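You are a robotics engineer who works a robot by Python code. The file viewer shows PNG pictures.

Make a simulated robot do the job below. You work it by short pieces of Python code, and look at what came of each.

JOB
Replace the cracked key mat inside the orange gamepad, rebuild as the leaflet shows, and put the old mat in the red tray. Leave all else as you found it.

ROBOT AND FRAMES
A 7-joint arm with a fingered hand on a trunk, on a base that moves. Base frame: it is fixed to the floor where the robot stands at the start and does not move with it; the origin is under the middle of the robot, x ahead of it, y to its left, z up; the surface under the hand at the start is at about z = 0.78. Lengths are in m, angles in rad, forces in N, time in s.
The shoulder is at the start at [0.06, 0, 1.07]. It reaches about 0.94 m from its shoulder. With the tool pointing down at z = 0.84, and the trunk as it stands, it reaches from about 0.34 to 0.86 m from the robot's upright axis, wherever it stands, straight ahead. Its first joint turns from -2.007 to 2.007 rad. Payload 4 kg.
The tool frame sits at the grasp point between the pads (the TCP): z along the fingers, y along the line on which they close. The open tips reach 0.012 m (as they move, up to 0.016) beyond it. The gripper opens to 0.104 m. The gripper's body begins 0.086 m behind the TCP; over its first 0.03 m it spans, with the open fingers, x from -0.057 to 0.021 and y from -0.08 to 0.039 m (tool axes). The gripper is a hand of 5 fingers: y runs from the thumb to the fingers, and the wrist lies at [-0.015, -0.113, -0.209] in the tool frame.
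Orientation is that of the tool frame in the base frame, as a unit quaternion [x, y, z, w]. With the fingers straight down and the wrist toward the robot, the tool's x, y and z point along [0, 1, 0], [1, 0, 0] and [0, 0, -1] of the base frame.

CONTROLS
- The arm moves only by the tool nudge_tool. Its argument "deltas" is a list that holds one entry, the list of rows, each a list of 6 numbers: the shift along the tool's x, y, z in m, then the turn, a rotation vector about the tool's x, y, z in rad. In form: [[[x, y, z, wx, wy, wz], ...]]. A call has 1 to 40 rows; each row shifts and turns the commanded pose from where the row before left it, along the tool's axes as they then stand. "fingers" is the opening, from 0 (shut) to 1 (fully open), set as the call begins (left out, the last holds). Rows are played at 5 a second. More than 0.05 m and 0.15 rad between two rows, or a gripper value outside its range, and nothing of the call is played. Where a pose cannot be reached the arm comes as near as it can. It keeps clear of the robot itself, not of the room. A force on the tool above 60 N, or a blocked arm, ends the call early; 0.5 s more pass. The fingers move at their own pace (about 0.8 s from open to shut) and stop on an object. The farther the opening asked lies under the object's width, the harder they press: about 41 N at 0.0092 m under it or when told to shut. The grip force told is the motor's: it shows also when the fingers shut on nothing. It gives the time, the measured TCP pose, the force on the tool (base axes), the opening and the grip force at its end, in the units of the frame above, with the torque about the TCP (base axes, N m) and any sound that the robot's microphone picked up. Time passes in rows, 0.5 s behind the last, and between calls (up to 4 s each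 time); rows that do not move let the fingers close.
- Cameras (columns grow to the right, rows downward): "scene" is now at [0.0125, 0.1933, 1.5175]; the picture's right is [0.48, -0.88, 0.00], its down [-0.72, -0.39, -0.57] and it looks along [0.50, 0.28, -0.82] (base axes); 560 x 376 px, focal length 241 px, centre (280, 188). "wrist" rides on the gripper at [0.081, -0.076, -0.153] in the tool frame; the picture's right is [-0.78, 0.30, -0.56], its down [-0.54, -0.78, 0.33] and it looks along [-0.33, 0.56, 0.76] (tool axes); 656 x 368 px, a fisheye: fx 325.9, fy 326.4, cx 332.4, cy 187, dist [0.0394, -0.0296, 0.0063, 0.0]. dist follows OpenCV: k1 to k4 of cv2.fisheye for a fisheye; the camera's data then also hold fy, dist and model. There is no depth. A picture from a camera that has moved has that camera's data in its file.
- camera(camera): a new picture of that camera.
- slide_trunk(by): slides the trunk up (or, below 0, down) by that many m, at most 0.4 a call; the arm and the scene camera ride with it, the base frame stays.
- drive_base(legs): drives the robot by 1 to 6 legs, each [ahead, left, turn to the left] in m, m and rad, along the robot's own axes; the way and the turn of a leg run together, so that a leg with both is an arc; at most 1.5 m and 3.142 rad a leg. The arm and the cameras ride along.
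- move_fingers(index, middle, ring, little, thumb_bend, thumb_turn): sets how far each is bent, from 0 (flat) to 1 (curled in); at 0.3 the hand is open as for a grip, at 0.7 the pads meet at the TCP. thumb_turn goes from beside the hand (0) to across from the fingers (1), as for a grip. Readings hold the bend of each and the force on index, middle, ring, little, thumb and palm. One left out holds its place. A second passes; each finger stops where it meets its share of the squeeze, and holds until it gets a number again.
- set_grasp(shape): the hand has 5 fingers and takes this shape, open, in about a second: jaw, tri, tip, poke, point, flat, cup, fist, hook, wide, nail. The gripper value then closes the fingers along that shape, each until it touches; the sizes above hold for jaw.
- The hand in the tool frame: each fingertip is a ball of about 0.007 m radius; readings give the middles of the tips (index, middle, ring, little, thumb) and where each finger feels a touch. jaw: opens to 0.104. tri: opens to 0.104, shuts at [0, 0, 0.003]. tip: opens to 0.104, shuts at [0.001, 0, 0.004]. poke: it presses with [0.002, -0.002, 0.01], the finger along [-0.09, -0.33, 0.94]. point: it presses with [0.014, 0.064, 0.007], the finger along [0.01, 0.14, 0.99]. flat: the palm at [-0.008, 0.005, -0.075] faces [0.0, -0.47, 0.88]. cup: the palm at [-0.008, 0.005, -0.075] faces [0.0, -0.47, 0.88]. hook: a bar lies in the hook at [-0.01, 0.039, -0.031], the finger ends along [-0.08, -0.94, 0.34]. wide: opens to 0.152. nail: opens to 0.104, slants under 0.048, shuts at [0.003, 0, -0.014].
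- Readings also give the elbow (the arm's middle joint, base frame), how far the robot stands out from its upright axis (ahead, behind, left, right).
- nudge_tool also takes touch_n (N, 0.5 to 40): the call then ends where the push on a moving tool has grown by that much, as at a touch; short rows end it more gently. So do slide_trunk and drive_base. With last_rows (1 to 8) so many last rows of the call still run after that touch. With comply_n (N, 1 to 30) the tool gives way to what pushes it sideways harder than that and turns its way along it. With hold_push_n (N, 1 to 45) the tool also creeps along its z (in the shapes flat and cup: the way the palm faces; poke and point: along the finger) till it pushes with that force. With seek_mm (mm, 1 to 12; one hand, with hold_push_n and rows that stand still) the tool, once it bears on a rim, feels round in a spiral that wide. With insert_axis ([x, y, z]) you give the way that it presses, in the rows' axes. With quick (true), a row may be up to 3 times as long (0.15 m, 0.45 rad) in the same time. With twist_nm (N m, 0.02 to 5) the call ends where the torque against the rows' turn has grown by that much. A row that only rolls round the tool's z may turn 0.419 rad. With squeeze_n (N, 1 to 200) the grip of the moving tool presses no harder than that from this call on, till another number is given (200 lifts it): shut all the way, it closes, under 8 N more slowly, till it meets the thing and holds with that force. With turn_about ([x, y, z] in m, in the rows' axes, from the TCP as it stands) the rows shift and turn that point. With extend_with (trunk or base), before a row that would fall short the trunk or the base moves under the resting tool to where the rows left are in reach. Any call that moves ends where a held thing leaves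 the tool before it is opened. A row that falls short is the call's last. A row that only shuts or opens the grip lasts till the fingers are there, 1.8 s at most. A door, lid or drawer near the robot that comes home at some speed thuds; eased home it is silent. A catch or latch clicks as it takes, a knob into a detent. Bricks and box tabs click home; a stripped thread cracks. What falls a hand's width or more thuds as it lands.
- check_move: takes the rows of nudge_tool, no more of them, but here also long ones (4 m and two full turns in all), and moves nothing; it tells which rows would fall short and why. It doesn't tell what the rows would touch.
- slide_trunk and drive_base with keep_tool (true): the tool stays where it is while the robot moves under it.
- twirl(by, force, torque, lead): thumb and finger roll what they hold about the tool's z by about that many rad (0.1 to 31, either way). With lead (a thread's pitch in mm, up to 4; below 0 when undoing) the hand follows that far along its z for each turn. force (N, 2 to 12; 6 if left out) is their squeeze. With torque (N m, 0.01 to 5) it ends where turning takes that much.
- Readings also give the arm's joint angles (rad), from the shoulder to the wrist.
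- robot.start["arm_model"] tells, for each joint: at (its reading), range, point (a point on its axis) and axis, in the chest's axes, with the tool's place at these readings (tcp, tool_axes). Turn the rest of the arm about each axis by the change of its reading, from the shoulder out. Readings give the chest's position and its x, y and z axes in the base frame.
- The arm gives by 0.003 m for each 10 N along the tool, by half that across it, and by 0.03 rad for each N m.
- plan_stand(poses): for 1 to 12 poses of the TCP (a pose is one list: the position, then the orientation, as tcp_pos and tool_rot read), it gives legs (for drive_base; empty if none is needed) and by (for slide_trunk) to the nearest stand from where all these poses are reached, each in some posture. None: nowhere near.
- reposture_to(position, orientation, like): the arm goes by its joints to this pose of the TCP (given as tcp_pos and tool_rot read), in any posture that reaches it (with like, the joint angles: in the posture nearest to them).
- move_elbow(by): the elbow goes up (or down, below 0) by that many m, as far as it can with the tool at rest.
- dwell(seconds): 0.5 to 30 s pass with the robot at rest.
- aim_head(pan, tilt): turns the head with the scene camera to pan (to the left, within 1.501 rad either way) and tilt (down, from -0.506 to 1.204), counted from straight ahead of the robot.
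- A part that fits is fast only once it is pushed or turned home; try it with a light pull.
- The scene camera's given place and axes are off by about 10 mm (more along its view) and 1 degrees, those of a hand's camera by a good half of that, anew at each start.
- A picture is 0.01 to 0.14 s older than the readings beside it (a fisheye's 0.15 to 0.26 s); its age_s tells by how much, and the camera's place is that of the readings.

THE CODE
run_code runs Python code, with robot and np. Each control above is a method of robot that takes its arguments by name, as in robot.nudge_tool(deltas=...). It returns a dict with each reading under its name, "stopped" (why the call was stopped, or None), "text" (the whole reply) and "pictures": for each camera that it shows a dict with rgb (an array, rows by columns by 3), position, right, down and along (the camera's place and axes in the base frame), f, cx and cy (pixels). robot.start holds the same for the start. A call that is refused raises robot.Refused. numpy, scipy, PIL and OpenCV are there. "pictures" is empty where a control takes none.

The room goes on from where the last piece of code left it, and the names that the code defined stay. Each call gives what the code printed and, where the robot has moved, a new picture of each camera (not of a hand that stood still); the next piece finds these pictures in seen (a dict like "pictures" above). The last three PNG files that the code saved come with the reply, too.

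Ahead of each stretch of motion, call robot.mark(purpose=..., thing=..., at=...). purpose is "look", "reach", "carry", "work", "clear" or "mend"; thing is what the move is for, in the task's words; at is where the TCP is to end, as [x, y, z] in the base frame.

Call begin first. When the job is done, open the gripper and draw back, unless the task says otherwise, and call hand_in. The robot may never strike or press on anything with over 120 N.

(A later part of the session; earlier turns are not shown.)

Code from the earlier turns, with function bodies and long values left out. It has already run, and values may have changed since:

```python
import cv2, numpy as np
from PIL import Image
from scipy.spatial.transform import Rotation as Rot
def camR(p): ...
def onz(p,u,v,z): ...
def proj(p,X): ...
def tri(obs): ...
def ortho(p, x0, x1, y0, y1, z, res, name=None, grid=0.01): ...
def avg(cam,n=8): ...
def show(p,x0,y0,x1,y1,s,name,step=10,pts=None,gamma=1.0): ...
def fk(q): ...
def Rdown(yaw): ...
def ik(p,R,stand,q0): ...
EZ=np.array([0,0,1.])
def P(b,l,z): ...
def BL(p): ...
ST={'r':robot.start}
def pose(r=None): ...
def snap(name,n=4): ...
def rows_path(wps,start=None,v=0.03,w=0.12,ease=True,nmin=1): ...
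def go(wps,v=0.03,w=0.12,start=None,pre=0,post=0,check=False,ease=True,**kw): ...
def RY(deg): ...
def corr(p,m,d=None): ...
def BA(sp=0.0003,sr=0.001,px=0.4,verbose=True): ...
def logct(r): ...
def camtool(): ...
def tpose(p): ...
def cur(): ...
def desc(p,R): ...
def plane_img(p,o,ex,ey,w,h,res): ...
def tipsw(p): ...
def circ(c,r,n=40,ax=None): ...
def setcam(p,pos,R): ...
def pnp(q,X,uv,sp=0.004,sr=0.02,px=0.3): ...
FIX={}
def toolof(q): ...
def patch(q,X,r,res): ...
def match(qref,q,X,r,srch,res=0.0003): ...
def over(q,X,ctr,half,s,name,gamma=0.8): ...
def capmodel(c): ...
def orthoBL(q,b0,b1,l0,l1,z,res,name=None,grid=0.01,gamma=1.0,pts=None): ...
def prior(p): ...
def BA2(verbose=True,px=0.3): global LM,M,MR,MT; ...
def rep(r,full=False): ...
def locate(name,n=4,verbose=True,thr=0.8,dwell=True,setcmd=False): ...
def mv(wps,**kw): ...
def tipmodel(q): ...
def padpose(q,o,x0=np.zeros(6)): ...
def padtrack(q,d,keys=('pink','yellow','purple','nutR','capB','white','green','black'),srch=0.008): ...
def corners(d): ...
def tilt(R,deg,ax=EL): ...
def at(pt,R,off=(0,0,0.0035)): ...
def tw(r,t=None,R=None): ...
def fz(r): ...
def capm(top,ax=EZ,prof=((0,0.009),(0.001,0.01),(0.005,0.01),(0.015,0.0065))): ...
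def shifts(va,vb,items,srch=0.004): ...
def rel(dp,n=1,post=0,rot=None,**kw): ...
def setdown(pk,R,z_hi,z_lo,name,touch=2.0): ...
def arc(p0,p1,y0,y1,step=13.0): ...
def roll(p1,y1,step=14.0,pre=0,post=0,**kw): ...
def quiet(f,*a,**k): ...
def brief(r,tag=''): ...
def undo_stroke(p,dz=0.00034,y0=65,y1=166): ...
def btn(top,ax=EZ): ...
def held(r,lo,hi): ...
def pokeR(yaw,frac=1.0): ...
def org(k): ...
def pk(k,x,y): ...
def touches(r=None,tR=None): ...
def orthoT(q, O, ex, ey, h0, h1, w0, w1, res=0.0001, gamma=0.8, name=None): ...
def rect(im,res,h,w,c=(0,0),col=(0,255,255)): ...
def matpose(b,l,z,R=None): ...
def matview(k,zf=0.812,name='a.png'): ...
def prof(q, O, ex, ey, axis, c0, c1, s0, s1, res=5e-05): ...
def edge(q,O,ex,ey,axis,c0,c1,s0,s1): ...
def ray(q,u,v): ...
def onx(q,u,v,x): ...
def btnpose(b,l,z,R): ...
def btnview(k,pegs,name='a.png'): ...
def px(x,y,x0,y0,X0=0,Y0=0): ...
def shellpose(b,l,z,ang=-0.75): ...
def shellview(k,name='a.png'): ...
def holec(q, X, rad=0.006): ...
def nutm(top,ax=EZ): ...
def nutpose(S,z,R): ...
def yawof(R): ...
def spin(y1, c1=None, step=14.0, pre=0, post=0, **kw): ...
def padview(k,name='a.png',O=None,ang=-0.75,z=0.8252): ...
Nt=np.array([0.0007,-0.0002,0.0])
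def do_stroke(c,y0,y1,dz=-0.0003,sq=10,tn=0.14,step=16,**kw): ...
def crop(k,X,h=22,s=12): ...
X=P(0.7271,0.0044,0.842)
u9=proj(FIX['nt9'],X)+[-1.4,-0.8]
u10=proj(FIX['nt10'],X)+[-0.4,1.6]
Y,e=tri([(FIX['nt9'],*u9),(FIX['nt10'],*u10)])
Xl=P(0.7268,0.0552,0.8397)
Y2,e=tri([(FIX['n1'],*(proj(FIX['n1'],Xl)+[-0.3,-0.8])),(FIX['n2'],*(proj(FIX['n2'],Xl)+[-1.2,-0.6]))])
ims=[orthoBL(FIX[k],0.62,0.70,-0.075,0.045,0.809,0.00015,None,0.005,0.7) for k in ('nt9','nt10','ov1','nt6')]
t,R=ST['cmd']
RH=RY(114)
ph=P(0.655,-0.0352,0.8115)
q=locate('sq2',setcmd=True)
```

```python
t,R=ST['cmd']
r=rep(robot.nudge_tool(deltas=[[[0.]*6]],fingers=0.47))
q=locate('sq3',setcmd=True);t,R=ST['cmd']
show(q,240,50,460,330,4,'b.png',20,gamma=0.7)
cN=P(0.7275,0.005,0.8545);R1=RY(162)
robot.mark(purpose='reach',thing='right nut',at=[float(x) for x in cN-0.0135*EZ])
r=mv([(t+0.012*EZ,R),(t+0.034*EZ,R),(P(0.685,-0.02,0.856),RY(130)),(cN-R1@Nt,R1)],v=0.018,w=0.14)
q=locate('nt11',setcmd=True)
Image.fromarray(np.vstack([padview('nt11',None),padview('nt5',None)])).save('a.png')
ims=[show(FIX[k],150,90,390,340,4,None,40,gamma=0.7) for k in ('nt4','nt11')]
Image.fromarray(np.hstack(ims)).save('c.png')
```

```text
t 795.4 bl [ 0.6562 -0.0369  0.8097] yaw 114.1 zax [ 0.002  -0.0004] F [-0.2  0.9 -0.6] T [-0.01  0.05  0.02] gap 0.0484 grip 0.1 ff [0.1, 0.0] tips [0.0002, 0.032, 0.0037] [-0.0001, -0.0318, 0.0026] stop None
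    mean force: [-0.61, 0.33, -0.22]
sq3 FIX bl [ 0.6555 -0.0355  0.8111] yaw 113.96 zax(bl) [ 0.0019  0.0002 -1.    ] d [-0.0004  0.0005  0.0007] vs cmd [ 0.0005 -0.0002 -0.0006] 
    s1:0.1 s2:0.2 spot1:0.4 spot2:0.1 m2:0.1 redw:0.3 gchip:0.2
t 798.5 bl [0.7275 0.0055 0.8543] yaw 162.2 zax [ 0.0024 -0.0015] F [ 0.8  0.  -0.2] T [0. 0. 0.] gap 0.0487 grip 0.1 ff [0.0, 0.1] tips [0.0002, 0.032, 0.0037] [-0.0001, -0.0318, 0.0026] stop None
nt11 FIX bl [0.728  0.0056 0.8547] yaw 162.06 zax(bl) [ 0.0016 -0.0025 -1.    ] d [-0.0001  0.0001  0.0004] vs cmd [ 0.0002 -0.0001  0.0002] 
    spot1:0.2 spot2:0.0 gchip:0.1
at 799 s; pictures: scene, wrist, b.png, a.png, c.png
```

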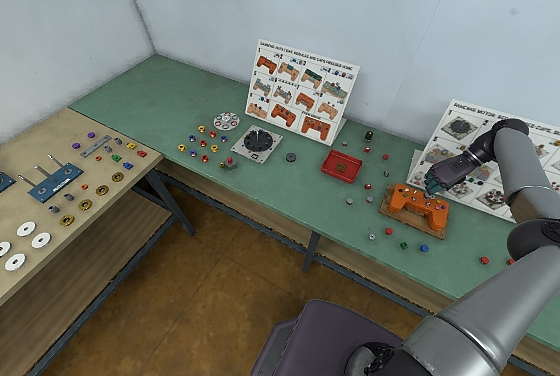

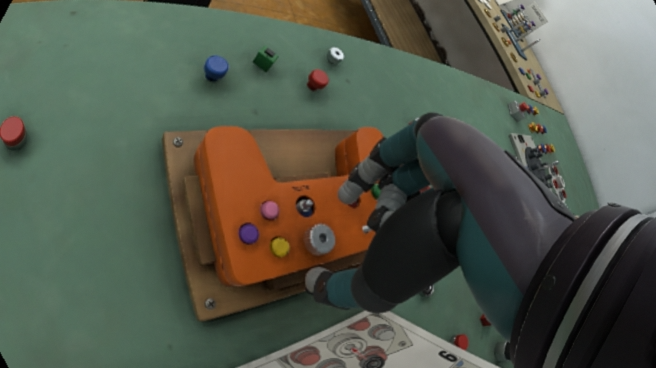

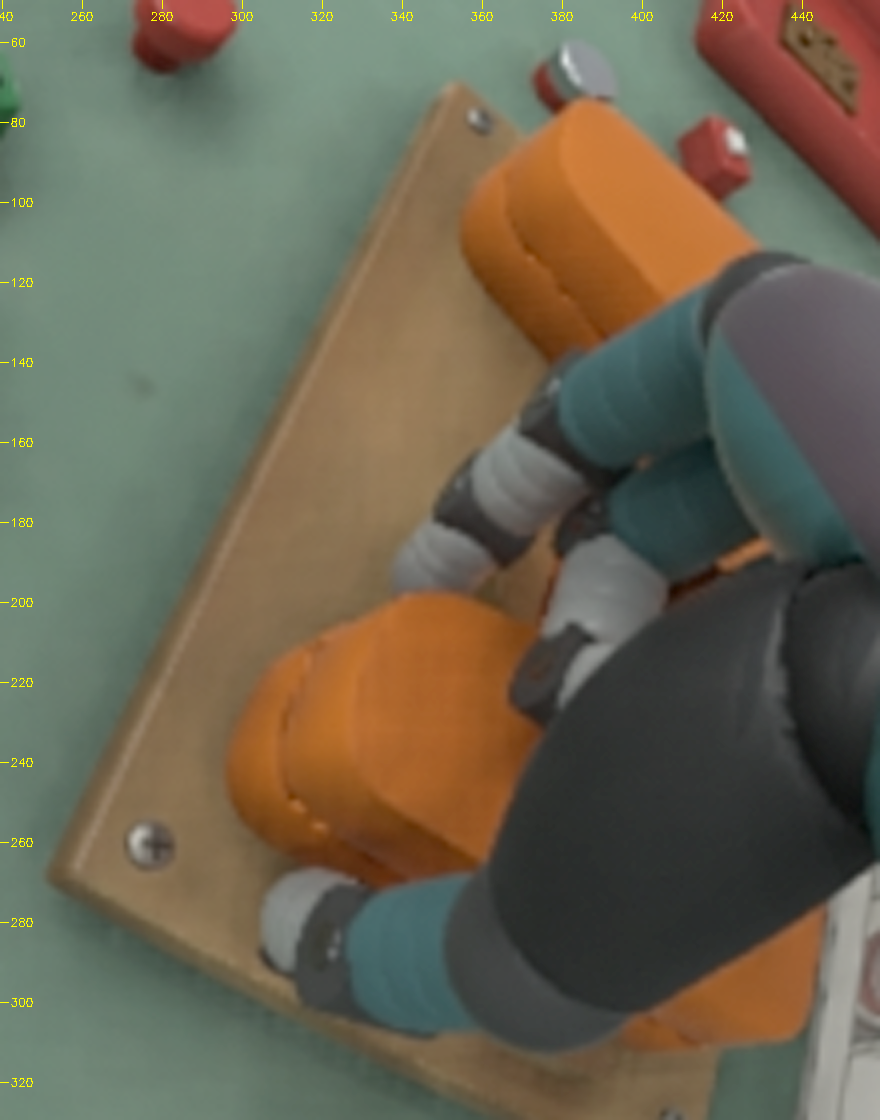

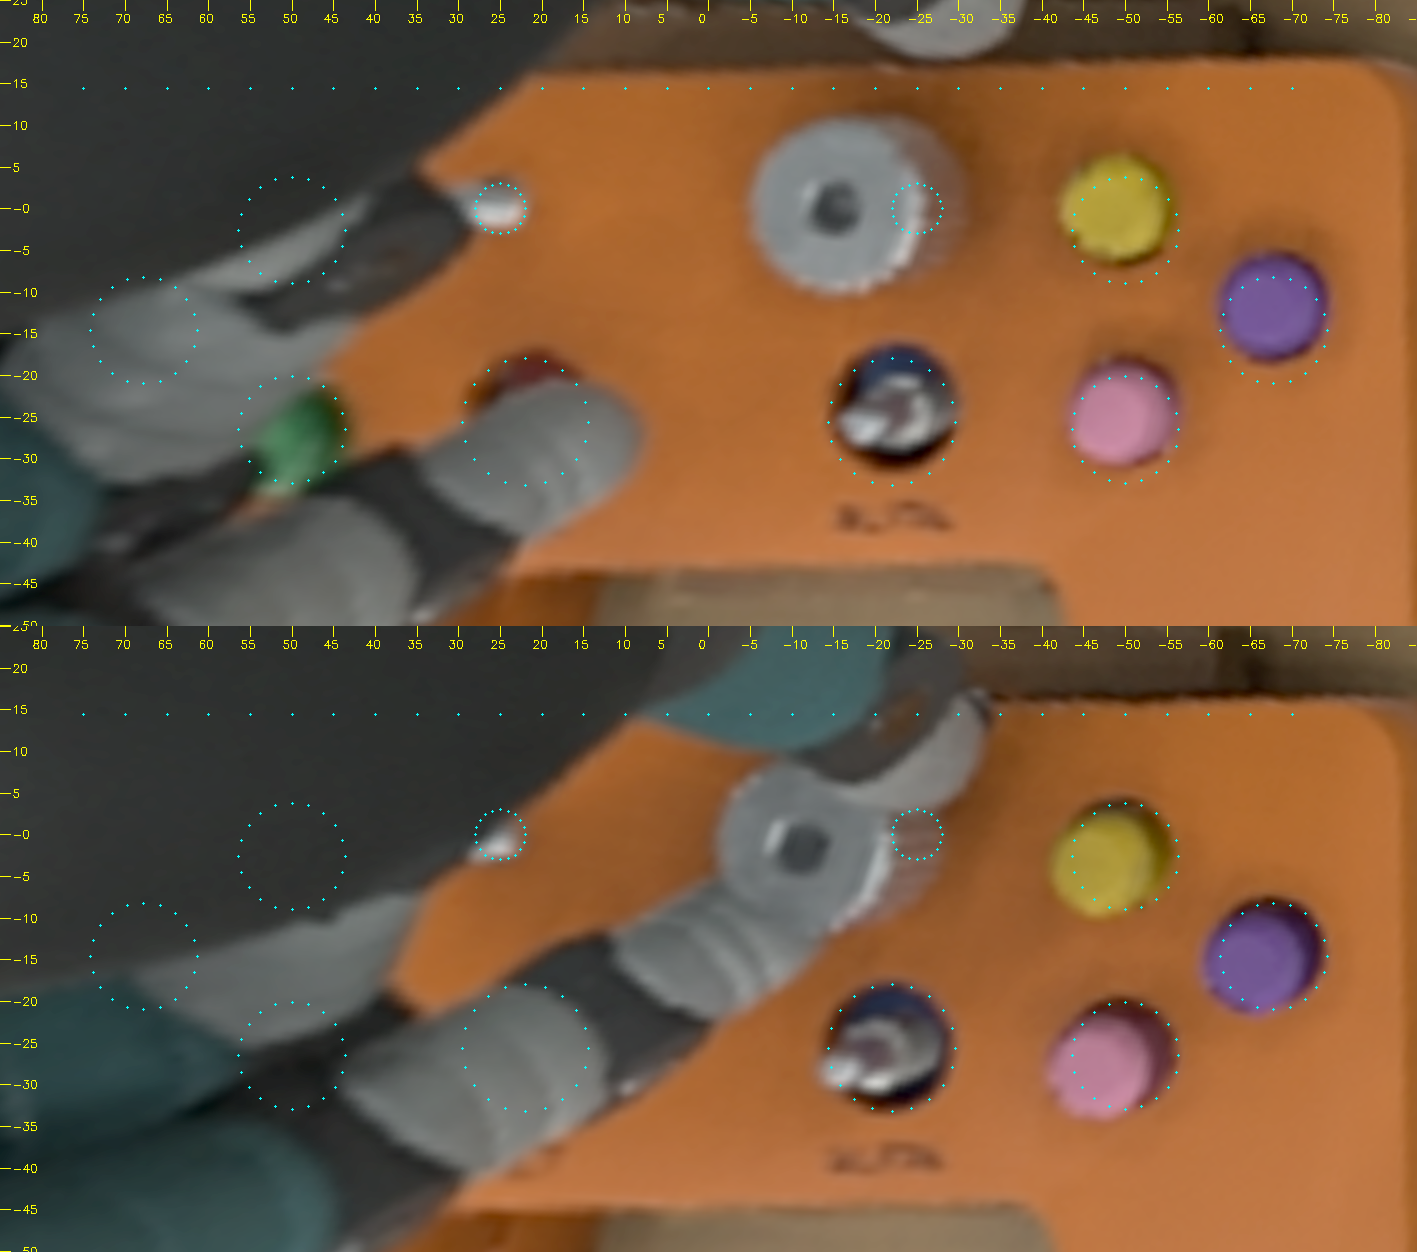

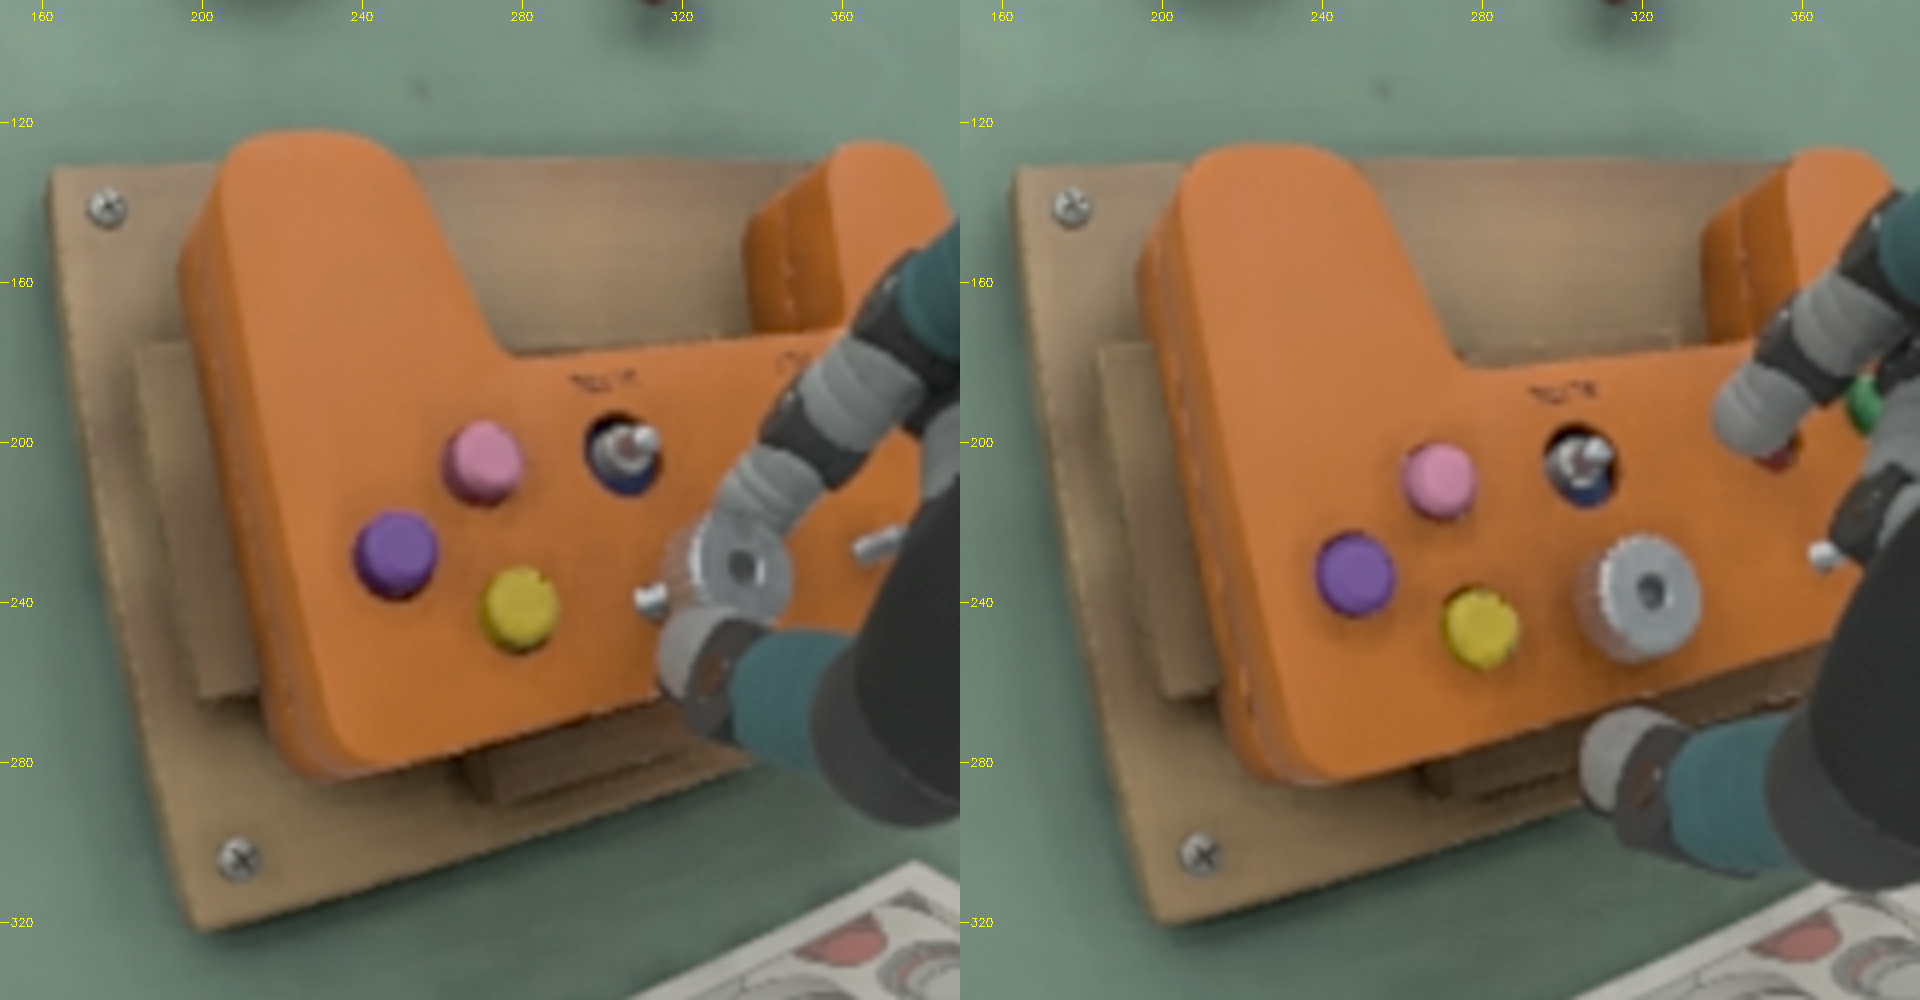

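```python
def spin(y1,c1=None,step=14.0,pre=0,post=0,lift=0.0,first=None,**kw):
    p0,R0=ST['cmd'];y0=yawof(R0);rows=[]
    if first is not None:
        pn=first-R0@Nt;rows.append([float(x) for x in np.r_[R0.T@(pn-p0),0,0,0]]);p0=pn
    c0=p0+R0@Nt;c1=c0 if c1 is None else c1
    n=max(2,int(np.ceil(abs(y1-y0)/step)));w=np.r_[0.5,np.ones(n-1),0.5];pc,Rc=p0,R0
    for f in np.cumsum(w)/w.sum():
        Rn=R0@Rot.from_rotvec([0,0,-np.radians(y1-y0)*f]).as_matrix();pn=c0+(c1-c0)*f-Rn@Nt+lift*min(1,1.6*np.sin(np.pi*f))*EZ
        rows.append([float(x) for x in np.r_[Rc.T@(pn-pc),0,0,Rot.from_matrix(Rc.T@Rn).as_rotvec()[2]]]);pc,Rc=pn,Rn
    r=rep(robot.nudge_tool(deltas=[[[0.]*6]*pre+rows+[[0.]*6]*post],**kw));ST['cmd']=(pc,Rc);return r
def rebase(name):
    q,_=quiet(locate,name,n=3);t,R=ST['fix'];Rc=RY(yawof(R));ST['cmd']=(t,Rc)
    h=[l for l in ST['r']['text'].split('\n') if 'heard' in l]
    if h: print(h)
    return q
def nutxy(q,c,ztop):
    # nut's axis from the bore in the picture
    X=np.array([c[0],c[1],ztop]);_,u,v=holec(q,X);return onz(q,u,v,ztop)
cN=P(0.7278,0.0051,0.8418);print(BL(nutxy(FIX['nt11'],cN,0.8403)),BL(nutxy(FIX['nt10'],cN,0.8403)),BL(nutxy(FIX['nt9'],cN,0.8403)))
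R1=RY(162)
r=mv([(cN+0.004*EZ-R1@Nt,R1),(cN-R1@Nt,R1)],v=0.006,fingers=0.245,pre=1)
q=rebase('nt12');print(BL(ST['fix'][0]+ST['fix'][1]@Nt),BL(nutxy(q,cN,0.8403)))
robot.mark(purpose='work',thing='right nut',at=[float(x) for x in cN])
r=spin(54,cN-0.0002*EZ,first=cN,step=14,pre=0,post=2,fingers=0.0,squeeze_n=10,twist_nm=0.11)
q=locate('nt13');touches();print(ST['r']['wrist_torque'],fz(ST['r']))
Image.fromarray(np.vstack([padview('nt12',None),padview('nt13',None)])).save('a.png')
```

```text
[0.7276 0.005  0.8403] [0.7278 0.0047 0.8403] [0.7274 0.005  0.8403]
t 801.1 bl [0.7275 0.0056 0.8421] yaw 162.2 zax [-0.0033  0.0054] F [ 0.3 -0.2 -0.5] T [ 0.04 -0.02  0.01] gap 0.0252 grip 0.1 ff [0.0, 0.0] tips [-0.0004, 0.0191, 0.0045] [-0.0004, -0.0209, 0.0031] stop None
[0.7277 0.0053 0.8419] [0.7281 0.0051 0.8403]
t 805.0 bl [0.7272 0.0033 0.8414] yaw 53.9 zax [-0.0017  0.0041] F [ 0.6  0.7 -0.2] T [ 0.03 -0.01  0.02] gap 0.011 grip 9.9 ff [10.6, 9.3] tips [0.0013, 0.0116, 0.0033] [-0.0003, -0.0152, 0.003] stop None
    mean force: [0.75, 0.27, -0.12]
    touch: [[-0.0005, 0.0077, 0.0047], -, -, -, [-0.0006, -0.0088, 0.0028]]
nt13 FIX bl [0.727  0.0051 0.8415] yaw 54.00 zax(bl) [-0.0024  0.0023 -1.    ] d [-0.0007  0.001   0.0002] vs cmd [-0.0014  0.0005 -0.0001] 
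    s1:0.2 spot2:0.2 m1:0.4 m2:0.2 redw:0.3 bear:0.5
  touch ('-0.0002', '0.0081', '0.0038') [0.734  0.0091 0.8377]
  touch ('-0.0002', '-0.0093', '0.0037') [0.7191 0.0001 0.8378]
[0.01, 0.0, 0.03] [ 0.5986  0.6276 -0.04  ]
at 806 s; pictures: scene, wrist, a.png
```

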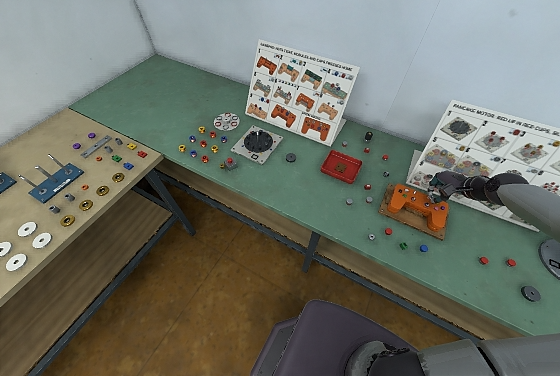

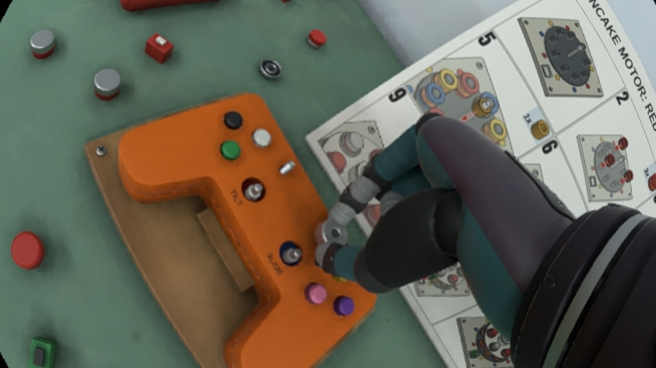

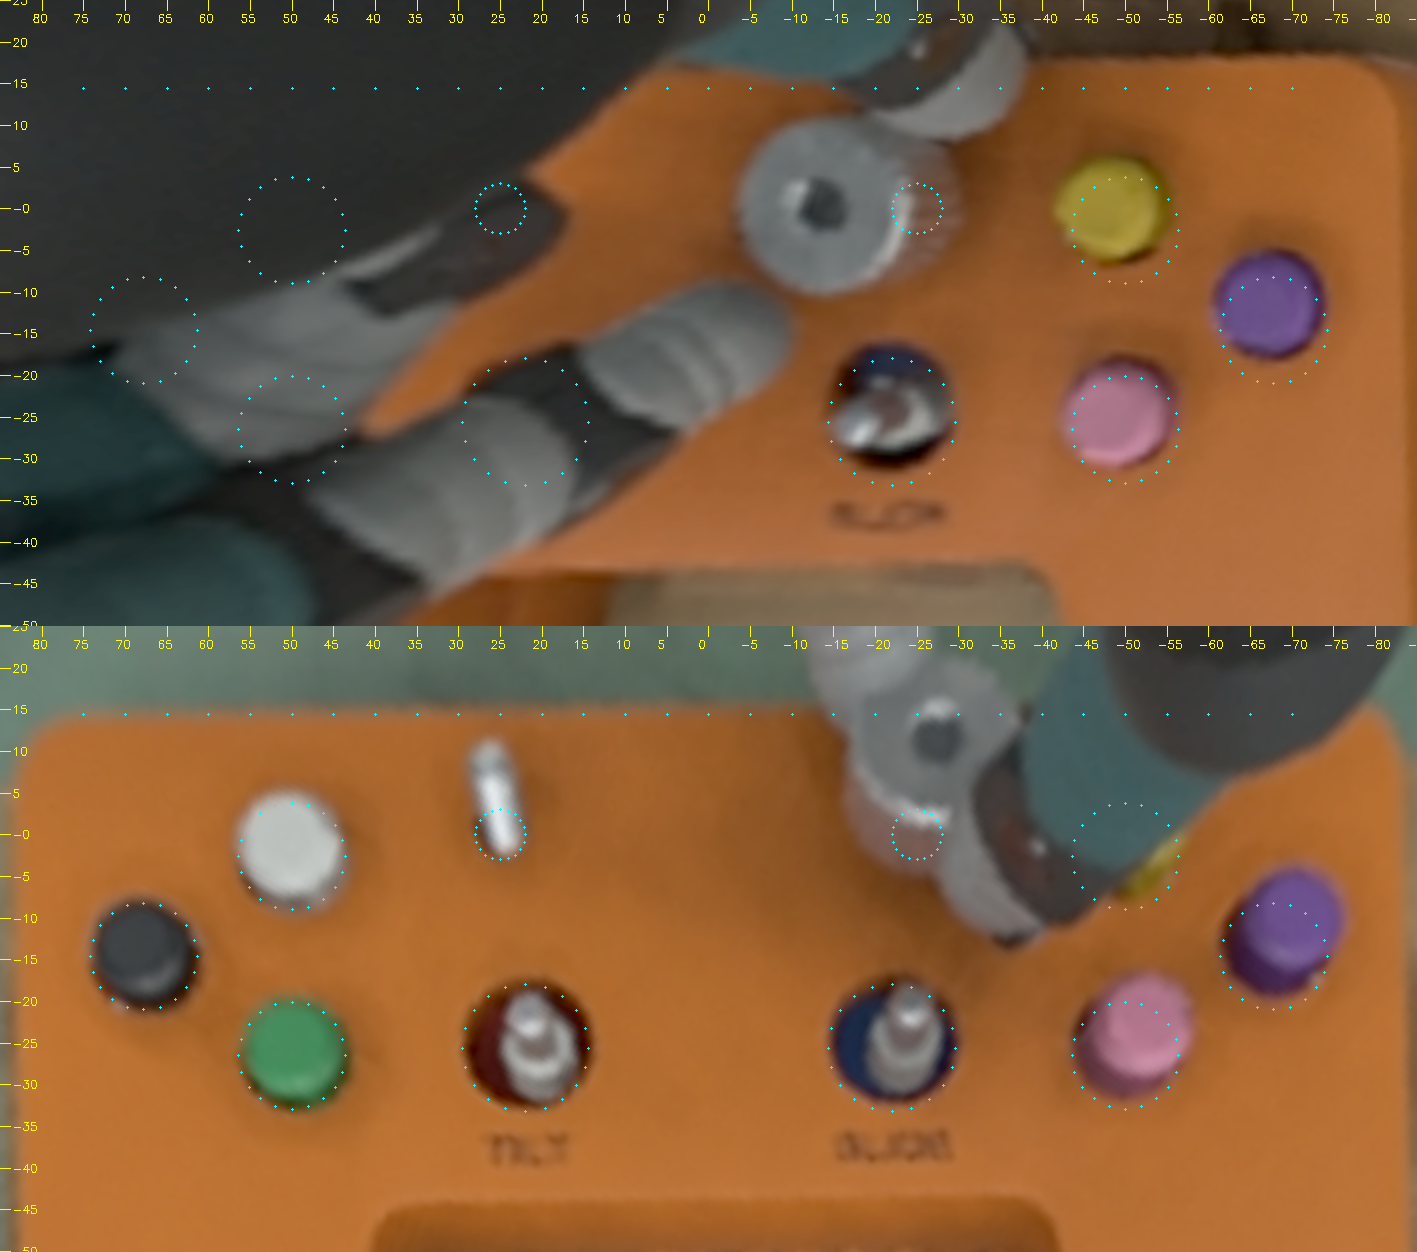

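```python
def stroke2(c,y0,y1,ztop,name,sq=10,tn=0.11):
    r,_=quiet(spin,y0,c,step=21,pre=1,lift=0.0025,fingers=0.245)
    if r['stopped']: brief(r,'back');return None,c
    h=[l for l in r['text'].split('\n') if 'heard' in l]
    q=rebase(name);n=nutxy(q,c,ztop);hand=ST['fix'][0]+ST['fix'][1]@Nt
    if np.linalg.norm((n-c)[:2])<0.003: c=np.array([n[0],n[1],c[2]])
    r,_=quiet(spin,y1,c-0.0002*EZ,first=c,step=14,post=2,fingers=0.0,squeeze_n=sq,twist_nm=tn)
    print('nut',BL(n)[:2],'hand',BL(hand),end=' ');brief(r,'turn')
    if h: print(h)
    return r,c
ST['cmd']=(ST['fix'][0],RY(yawof(ST['fix'][1])));nst=11
for i in range(4):
    r,cN=stroke2(cN,162,54,0.8398,'ns%d'%nst);nst+=1
    if r is None or r['stopped'] or r['wrist_torque'][2]>0.075: break
q=locate('nt14');touches();print(nst,ST['r']['wrist_torque'],fz(ST['r']))
Image.fromarray(np.vstack([padview('ns%d'%(nst-1),None),padview('nt14',None)])).save('a.png')
```

```text
nut [0.7266 0.0046] hand [0.7283 0.004  0.8425] turn t 811.8 [0.7281 0.0041 0.8399] F [ 1.5 -0.7  0.1] Tz 0.01 gap 0.014 ff 4.4 4.0 y 0.0141 -0.0146 []
nut [0.7267 0.0051] hand [0.7267 0.0049 0.8418] turn t 818.2 [0.7279 0.0027 0.8415] F [ 2.6 -0.  -0.1] Tz 0.0 gap 0.0125 ff 10.2 8.4 y 0.0133 -0.0133 []
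nut [0.726 0.005] hand [0.726  0.0053 0.8413] turn t 824.9 [0.7278 0.003  0.8419] F [ 2.9 -0.9  0.1] Tz 0.04 gap 0.0151 ff 8.9 7.8 y 0.0141 -0.0137 []
nut [0.7259 0.0049] hand [0.725  0.0048 0.8421] turn t 832.1 [0.7301 0.0006 0.842 ] F [ 3.5 -0.2 -0.3] Tz 0.06 gap 0.0109 ff 11.5 10.1 y 0.0119 -0.0146 []
nt14 FIX bl [0.7278 0.0027 0.8421] yaw 54.22 zax(bl) [ 0.0066  0.0034 -1.    ] d [-0.0016  0.0009  0.0005] vs cmd [ 0.0014 -0.0017  0.0005] 
    s1:0.1 spot2:0.1 m1:0.4 m2:0.3 redw:0.3
  touch ('0.0007', '0.0085', '0.0042') [0.7347 0.0078 0.838 ]
  touch ('0.0024', '-0.009', '0.003') [0.7189 0.0001 0.8391]
15 [0.01, -0.07, 0.05] [ 3.4601 -1.0571  0.37  ]
at 833 s; pictures: scene, wrist, a.png
```

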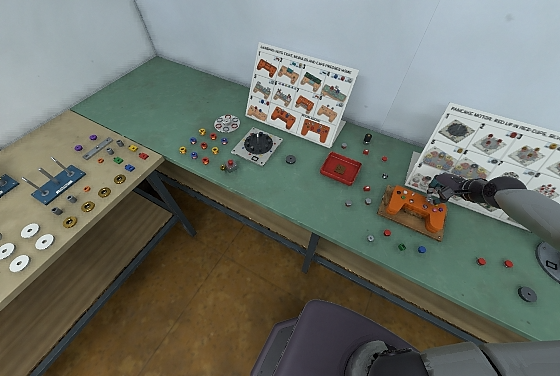

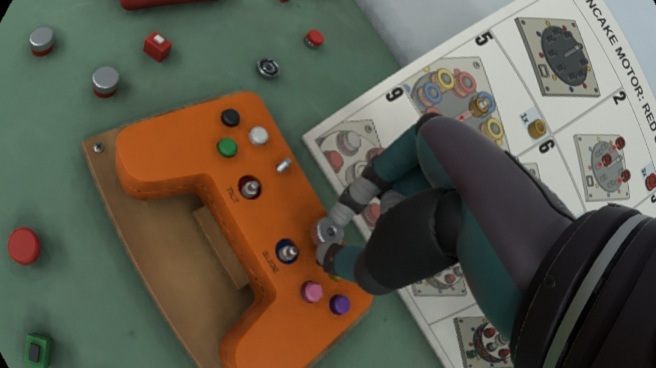

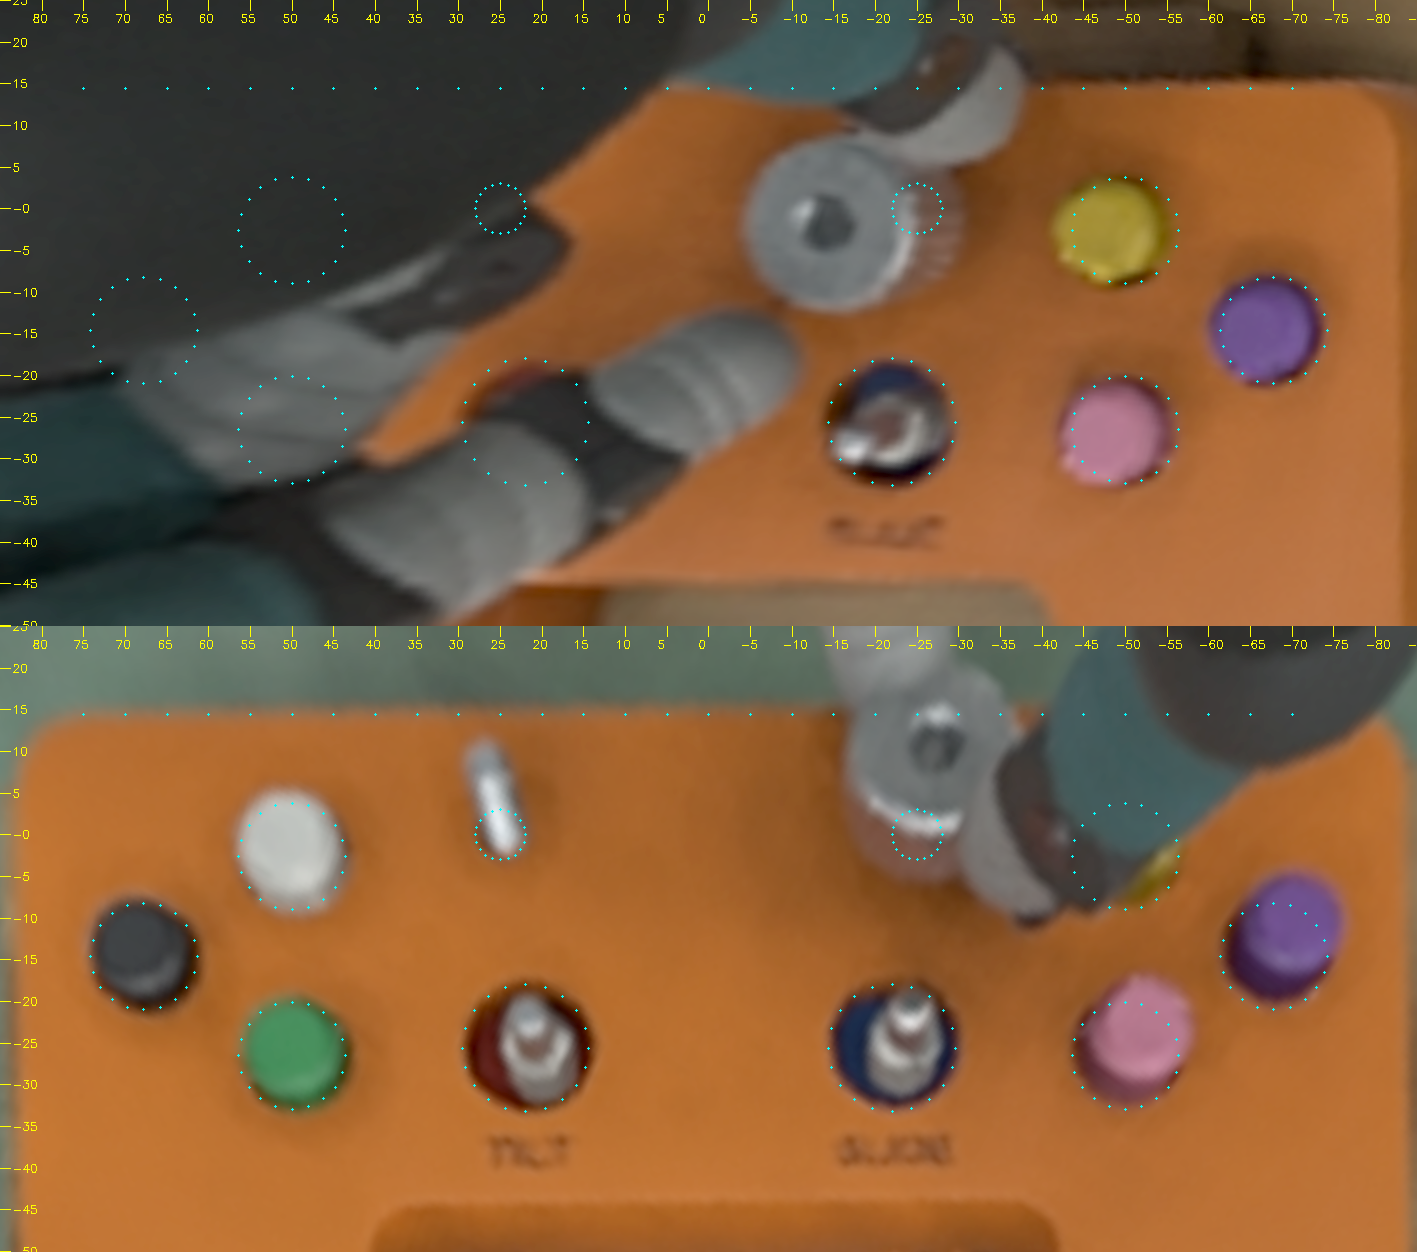

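```python
print(ST['r']['text'])
ims=[crop('nt14',nutxy(FIX['nt14'],cN,0.8395)),crop('ns14',nutxy(FIX['ns14'],cN,0.8395)),crop('n2',nutxy(FIX['n2'],P(0.7265,0.0055,0),0.8395))]
Image.fromarray(np.hstack(ims)).save('a.png')
for k in ('nt12','ns11','ns12','ns13','ns14'):
    q=FIX[k];print(k,desc(*toolof(q)))
```

```text
time: 832.6
tcp_pos: [0.6733, 0.2823, 0.842]
tool_rot: [0.308, 0.952, 0.004, 0.002]
wrist_force: [3.1, -0.1, 0.5]
mean force: [3.6, 0.36, 0.37]
wrist_torque: [0.01, -0.07, 0.05]
finger_gap: 0.0109
grip_force: 10.2
shape: tip
bend: [0.65, 1.0, 1.0, 1.0, 0.65, 1.0]
finger forces: [11.5, 0.0, 0.1, 0.0, 10.0, 0.0]
fingertips: [[0.0007, 0.0119, 0.0038], [-0.0081, -0.0017, -0.0577], [-0.0251, -0.0047, -0.0659], [-0.0379, -0.0064, -0.0702], [-0.0005, -0.0146, 0.0037]]
touch: [[0.0007, 0.0085, 0.0042], -, -, -, [0.0024, -0.009, 0.003]]
joint angles: [0.897, 1.161, 1.03, 1.58, -0.951, 0.428, -0.229]
elbow: [0.4083, -0.0472, 1.2172]
trunk travel left (down, up): [-0.659, 0.331]
robot x, y, heading: [0.0703, 0.0858, 0.392]
stands out: [0.682, 0.276, 0.276, 0.334]
chest position: [0.0741, 0.0831, 1.0788]
chest axes: [[0.9242, 0.382, -0.0021], [-0.382, 0.9242, 0.0004], [0.0021, 0.0004, 1.0]]
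head pan, tilt: [0.501, 0.956]
nt12 bl [0.728  0.006  0.8419] yaw 162.18 zax(bl) [-0.0016  0.0055 -1.    ]
ns11 bl [0.7286 0.0047 0.8425] yaw 161.72 zax(bl) [ 0.0007  0.0058 -1.    ]
ns12 bl [0.727  0.0056 0.8418] yaw 162.34 zax(bl) [-0.0044  0.0053 -1.    ]
ns13 bl [0.7263 0.006  0.8413] yaw 161.56 zax(bl) [-0.0028  0.0012 -1.    ]
ns14 bl [0.7253 0.0054 0.8421] yaw 162.33 zax(bl) [-0.0071  0.0018 -1.    ]
at 833 s; pictures: a.png
```

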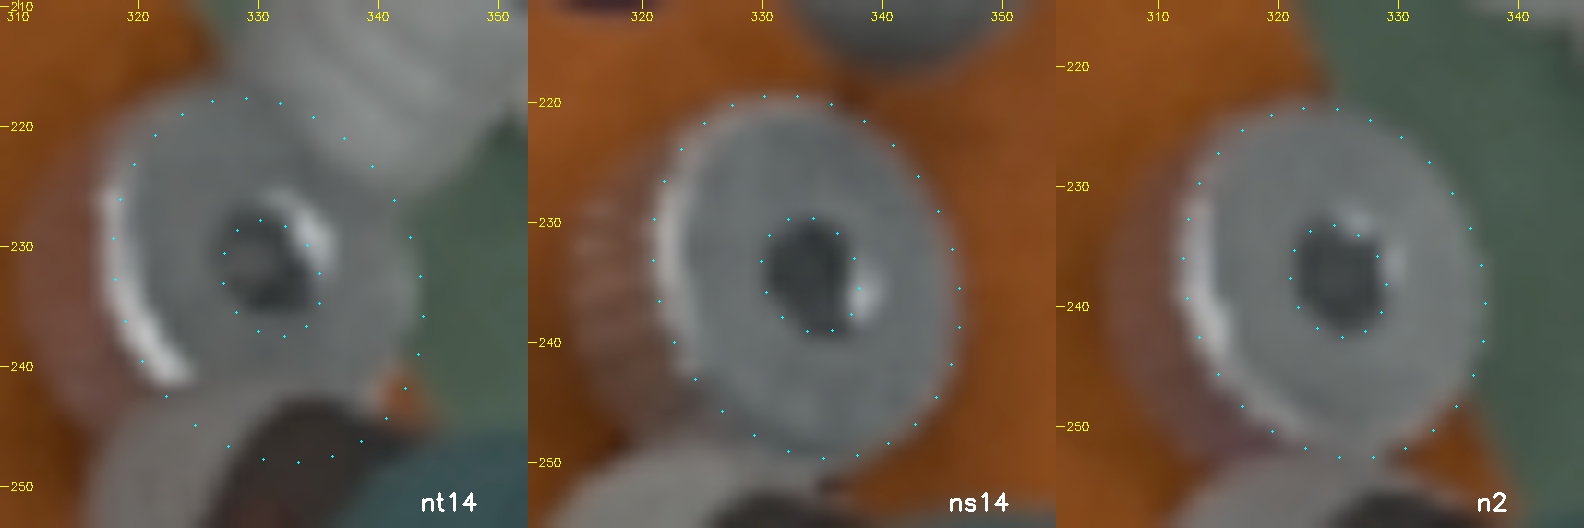

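```python
ST['cmd']=(ST['fix'][0],RY(yawof(ST['fix'][1])))
cN=P(0.7265,0.005,0.8413)
for i in range(3):
    r,cN=stroke2(cN,160,54,0.8394,'ns%d'%nst,tn=0.10);nst+=1
    if r is None or r['stopped'] or r['wrist_torque'][2]>0.075: break
q=locate('nt15');touches();print(nst,ST['r']['wrist_torque'],fz(ST['r']))
Image.fromarray(np.vstack([padview('ns%d'%(nst-1),None),padview('nt15',None)])).save('a.png')
ims=[crop(k,nutxy(FIX[k],cN,0.8392)) for k in ('nt15','ns%d'%(nst-1))]+[crop('n1',nutxy(FIX['n1'],P(0.7265,0.0055,0),0.8395))]
Image.fromarray(np.hstack(ims)).save('b.png')
```

```text
nut [0.7267 0.0053] hand [0.7262 0.0062 0.8416] turn t 838.4 [0.7248 0.0099 0.8414] F [-3.6  8.8  0.3] Tz 0.05 gap 0.0137 ff 11.1 5.4 y 0.0092 -0.0108 []
nut [0.7274 0.0052] hand [0.7265 0.0054 0.842 ] turn t 845.4 [0.7263 0.01   0.84  ] F [-3.   9.3 -0.4] Tz 0.06 gap 0.0125 ff 11.3 5.6 y 0.0086 -0.0125 []
nut [0.7279 0.0048] hand [0.7271 0.004  0.8411] turn t 852.3 [ 0.7323 -0.0013  0.8403] F [ 7.9 -7.1 -0.2] Tz 0.03 gap 0.0125 ff 7.0 9.5 y 0.0094 -0.0098 []
nt15 FIX bl [ 0.7304 -0.0004  0.8413] yaw 53.80 zax(bl) [ 0.0077  0.0011 -1.    ] d [-0.0011  0.0008  0.0002] vs cmd [ 0.002  -0.0047  0.0002] 
    s1:0.2 spot2:0.1 m1:0.4 m2:0.0 redw:0.3
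  touch ('0.0044', '0.0064', '0.0031') [0.7337 0.0067 0.8382]
  touch ('0.0021', '-0.0071', '0.0012') [ 0.7233 -0.0022  0.84  ]
18 [0.02, -0.06, 0.05] [ 7.8216 -8.2256  0.41  ]
at 853 s; pictures: scene, wrist, a.png, b.png
```

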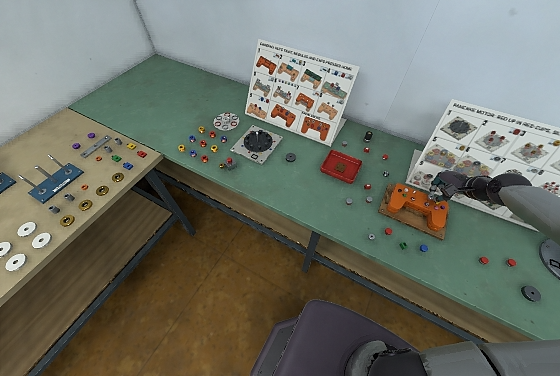

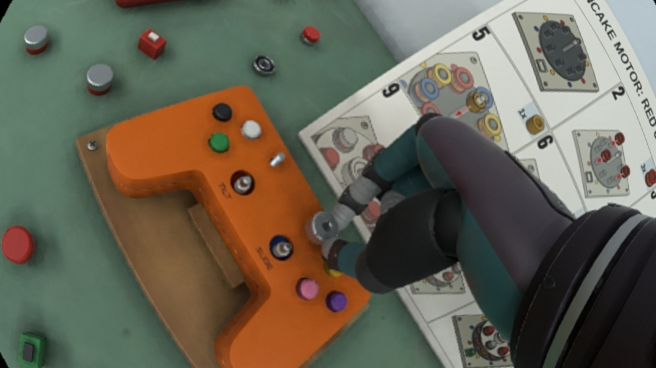

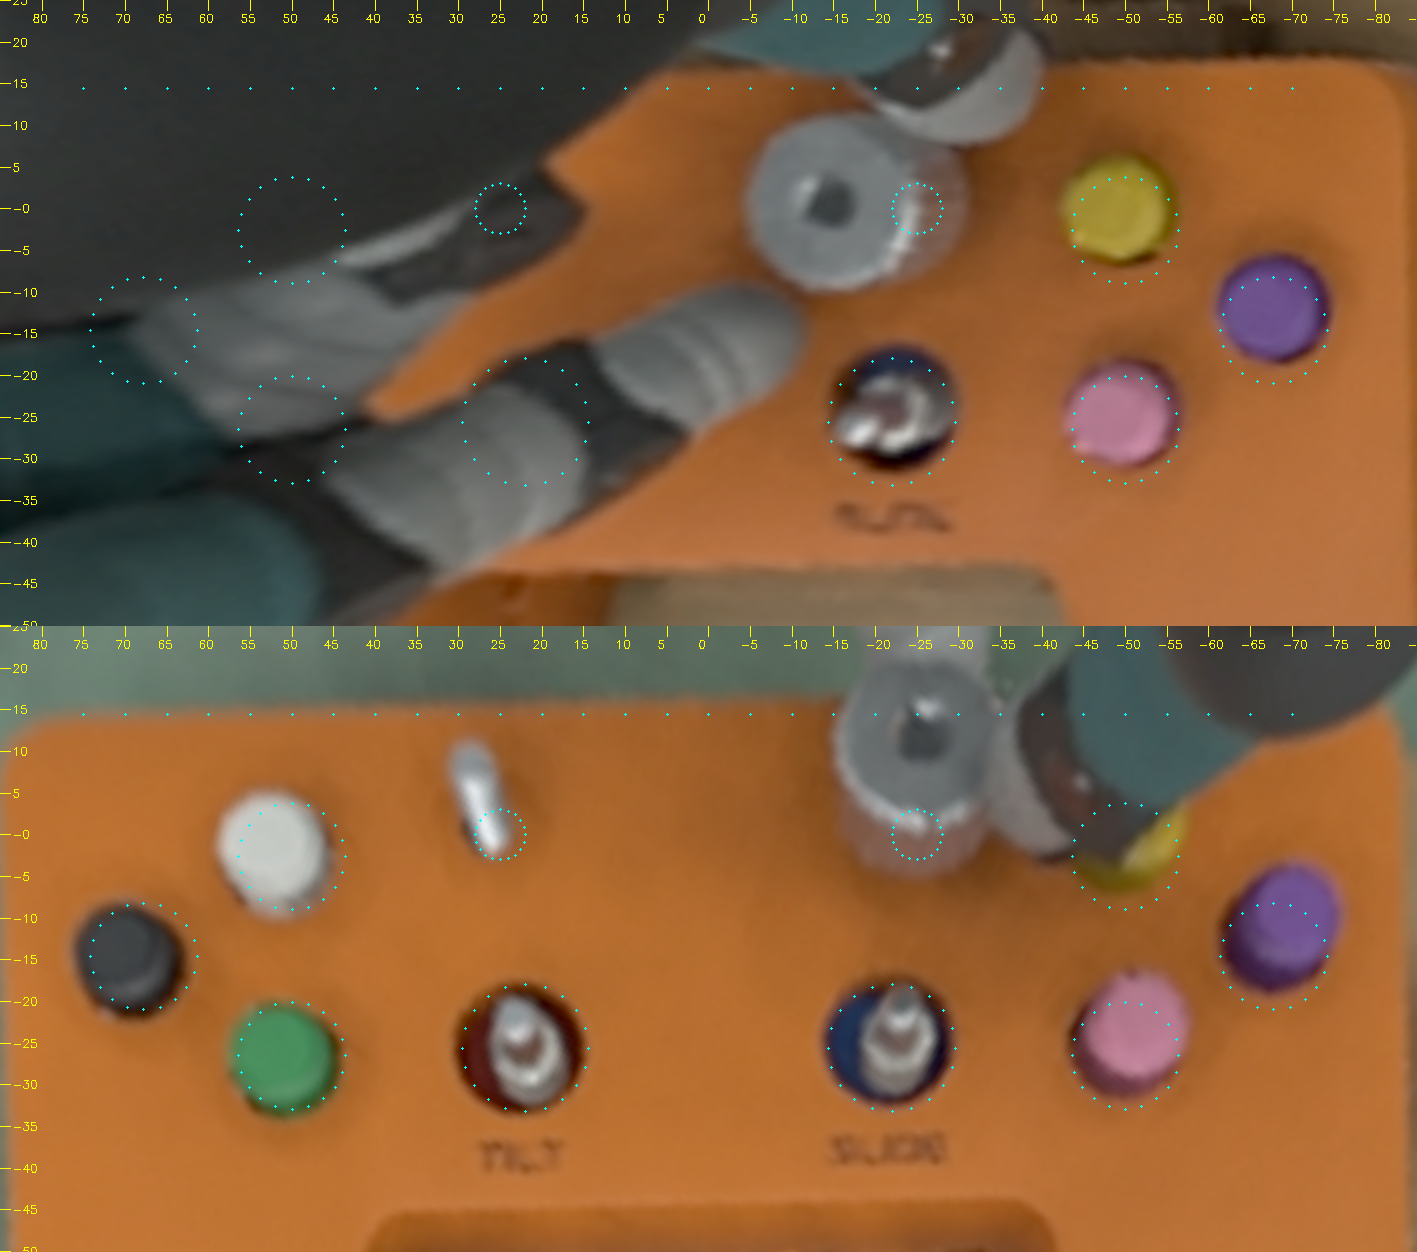

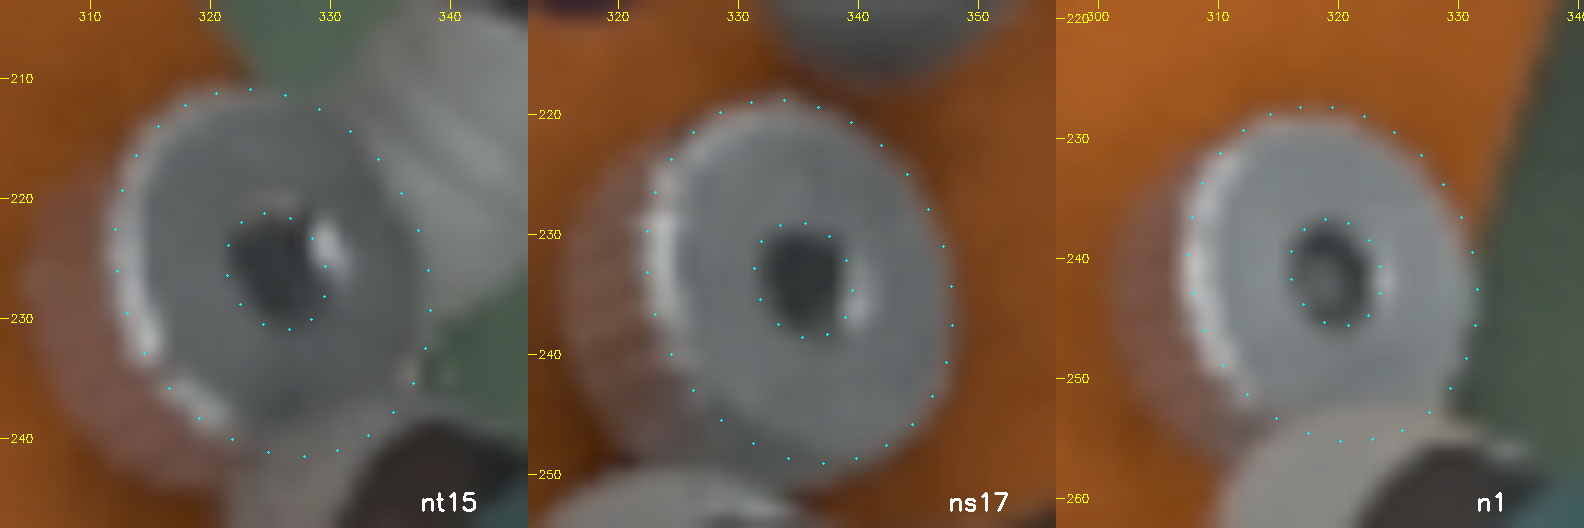

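```python
ST['cmd']=(ST['fix'][0],RY(yawof(ST['fix'][1])))
r=rep(robot.nudge_tool(deltas=[[[0.]*6]*2],fingers=0.26))
q=locate('nt16',n=6,setcmd=True);print(fz(ST['r']));touches()
Image.fromarray(np.vstack([padview('nt16',None),padview('n2',None),padview('nt9',None)])).save('a.png')
ims=[crop('nt16',nutxy(FIX['nt16'],cN,0.8392)),crop('n2',nutxy(FIX['n2'],P(0.7265,0.0055,0),0.8392)),crop('n3',nutxy(FIX['n3'],P(0.7265,0.0055,0),0.8392))]
Image.fromarray(np.hstack(ims)).save('b.png')
```

```text
t 855.0 bl [ 0.7319 -0.0009  0.8406] yaw 53.7 zax [0.007  0.0019] F [ 0.5 -0.4  0.4] T [-0.03 -0.02 -0.01] gap 0.0277 grip 0.1 ff [0.0, 0.0] tips [0.0004, 0.0213, 0.0039] [-0.0001, -0.0207, 0.0032] stop None
    mean force: [2.24, -1.12, -0.24]
nt16 FIX bl [0.73   0.0003 0.8416] yaw 53.83 zax(bl) [ 0.0064  0.0019 -1.    ] d [-0.0012  0.0009  0.0002] vs cmd [-0.0005  0.0007  0.0003] 
    s1:0.0 spot2:0.1 m1:0.4 m2:0.2 redw:0.3
[ 0.0157 -0.2993 -0.1   ]
at 855 s; pictures: scene, wrist, a.png, b.png
```

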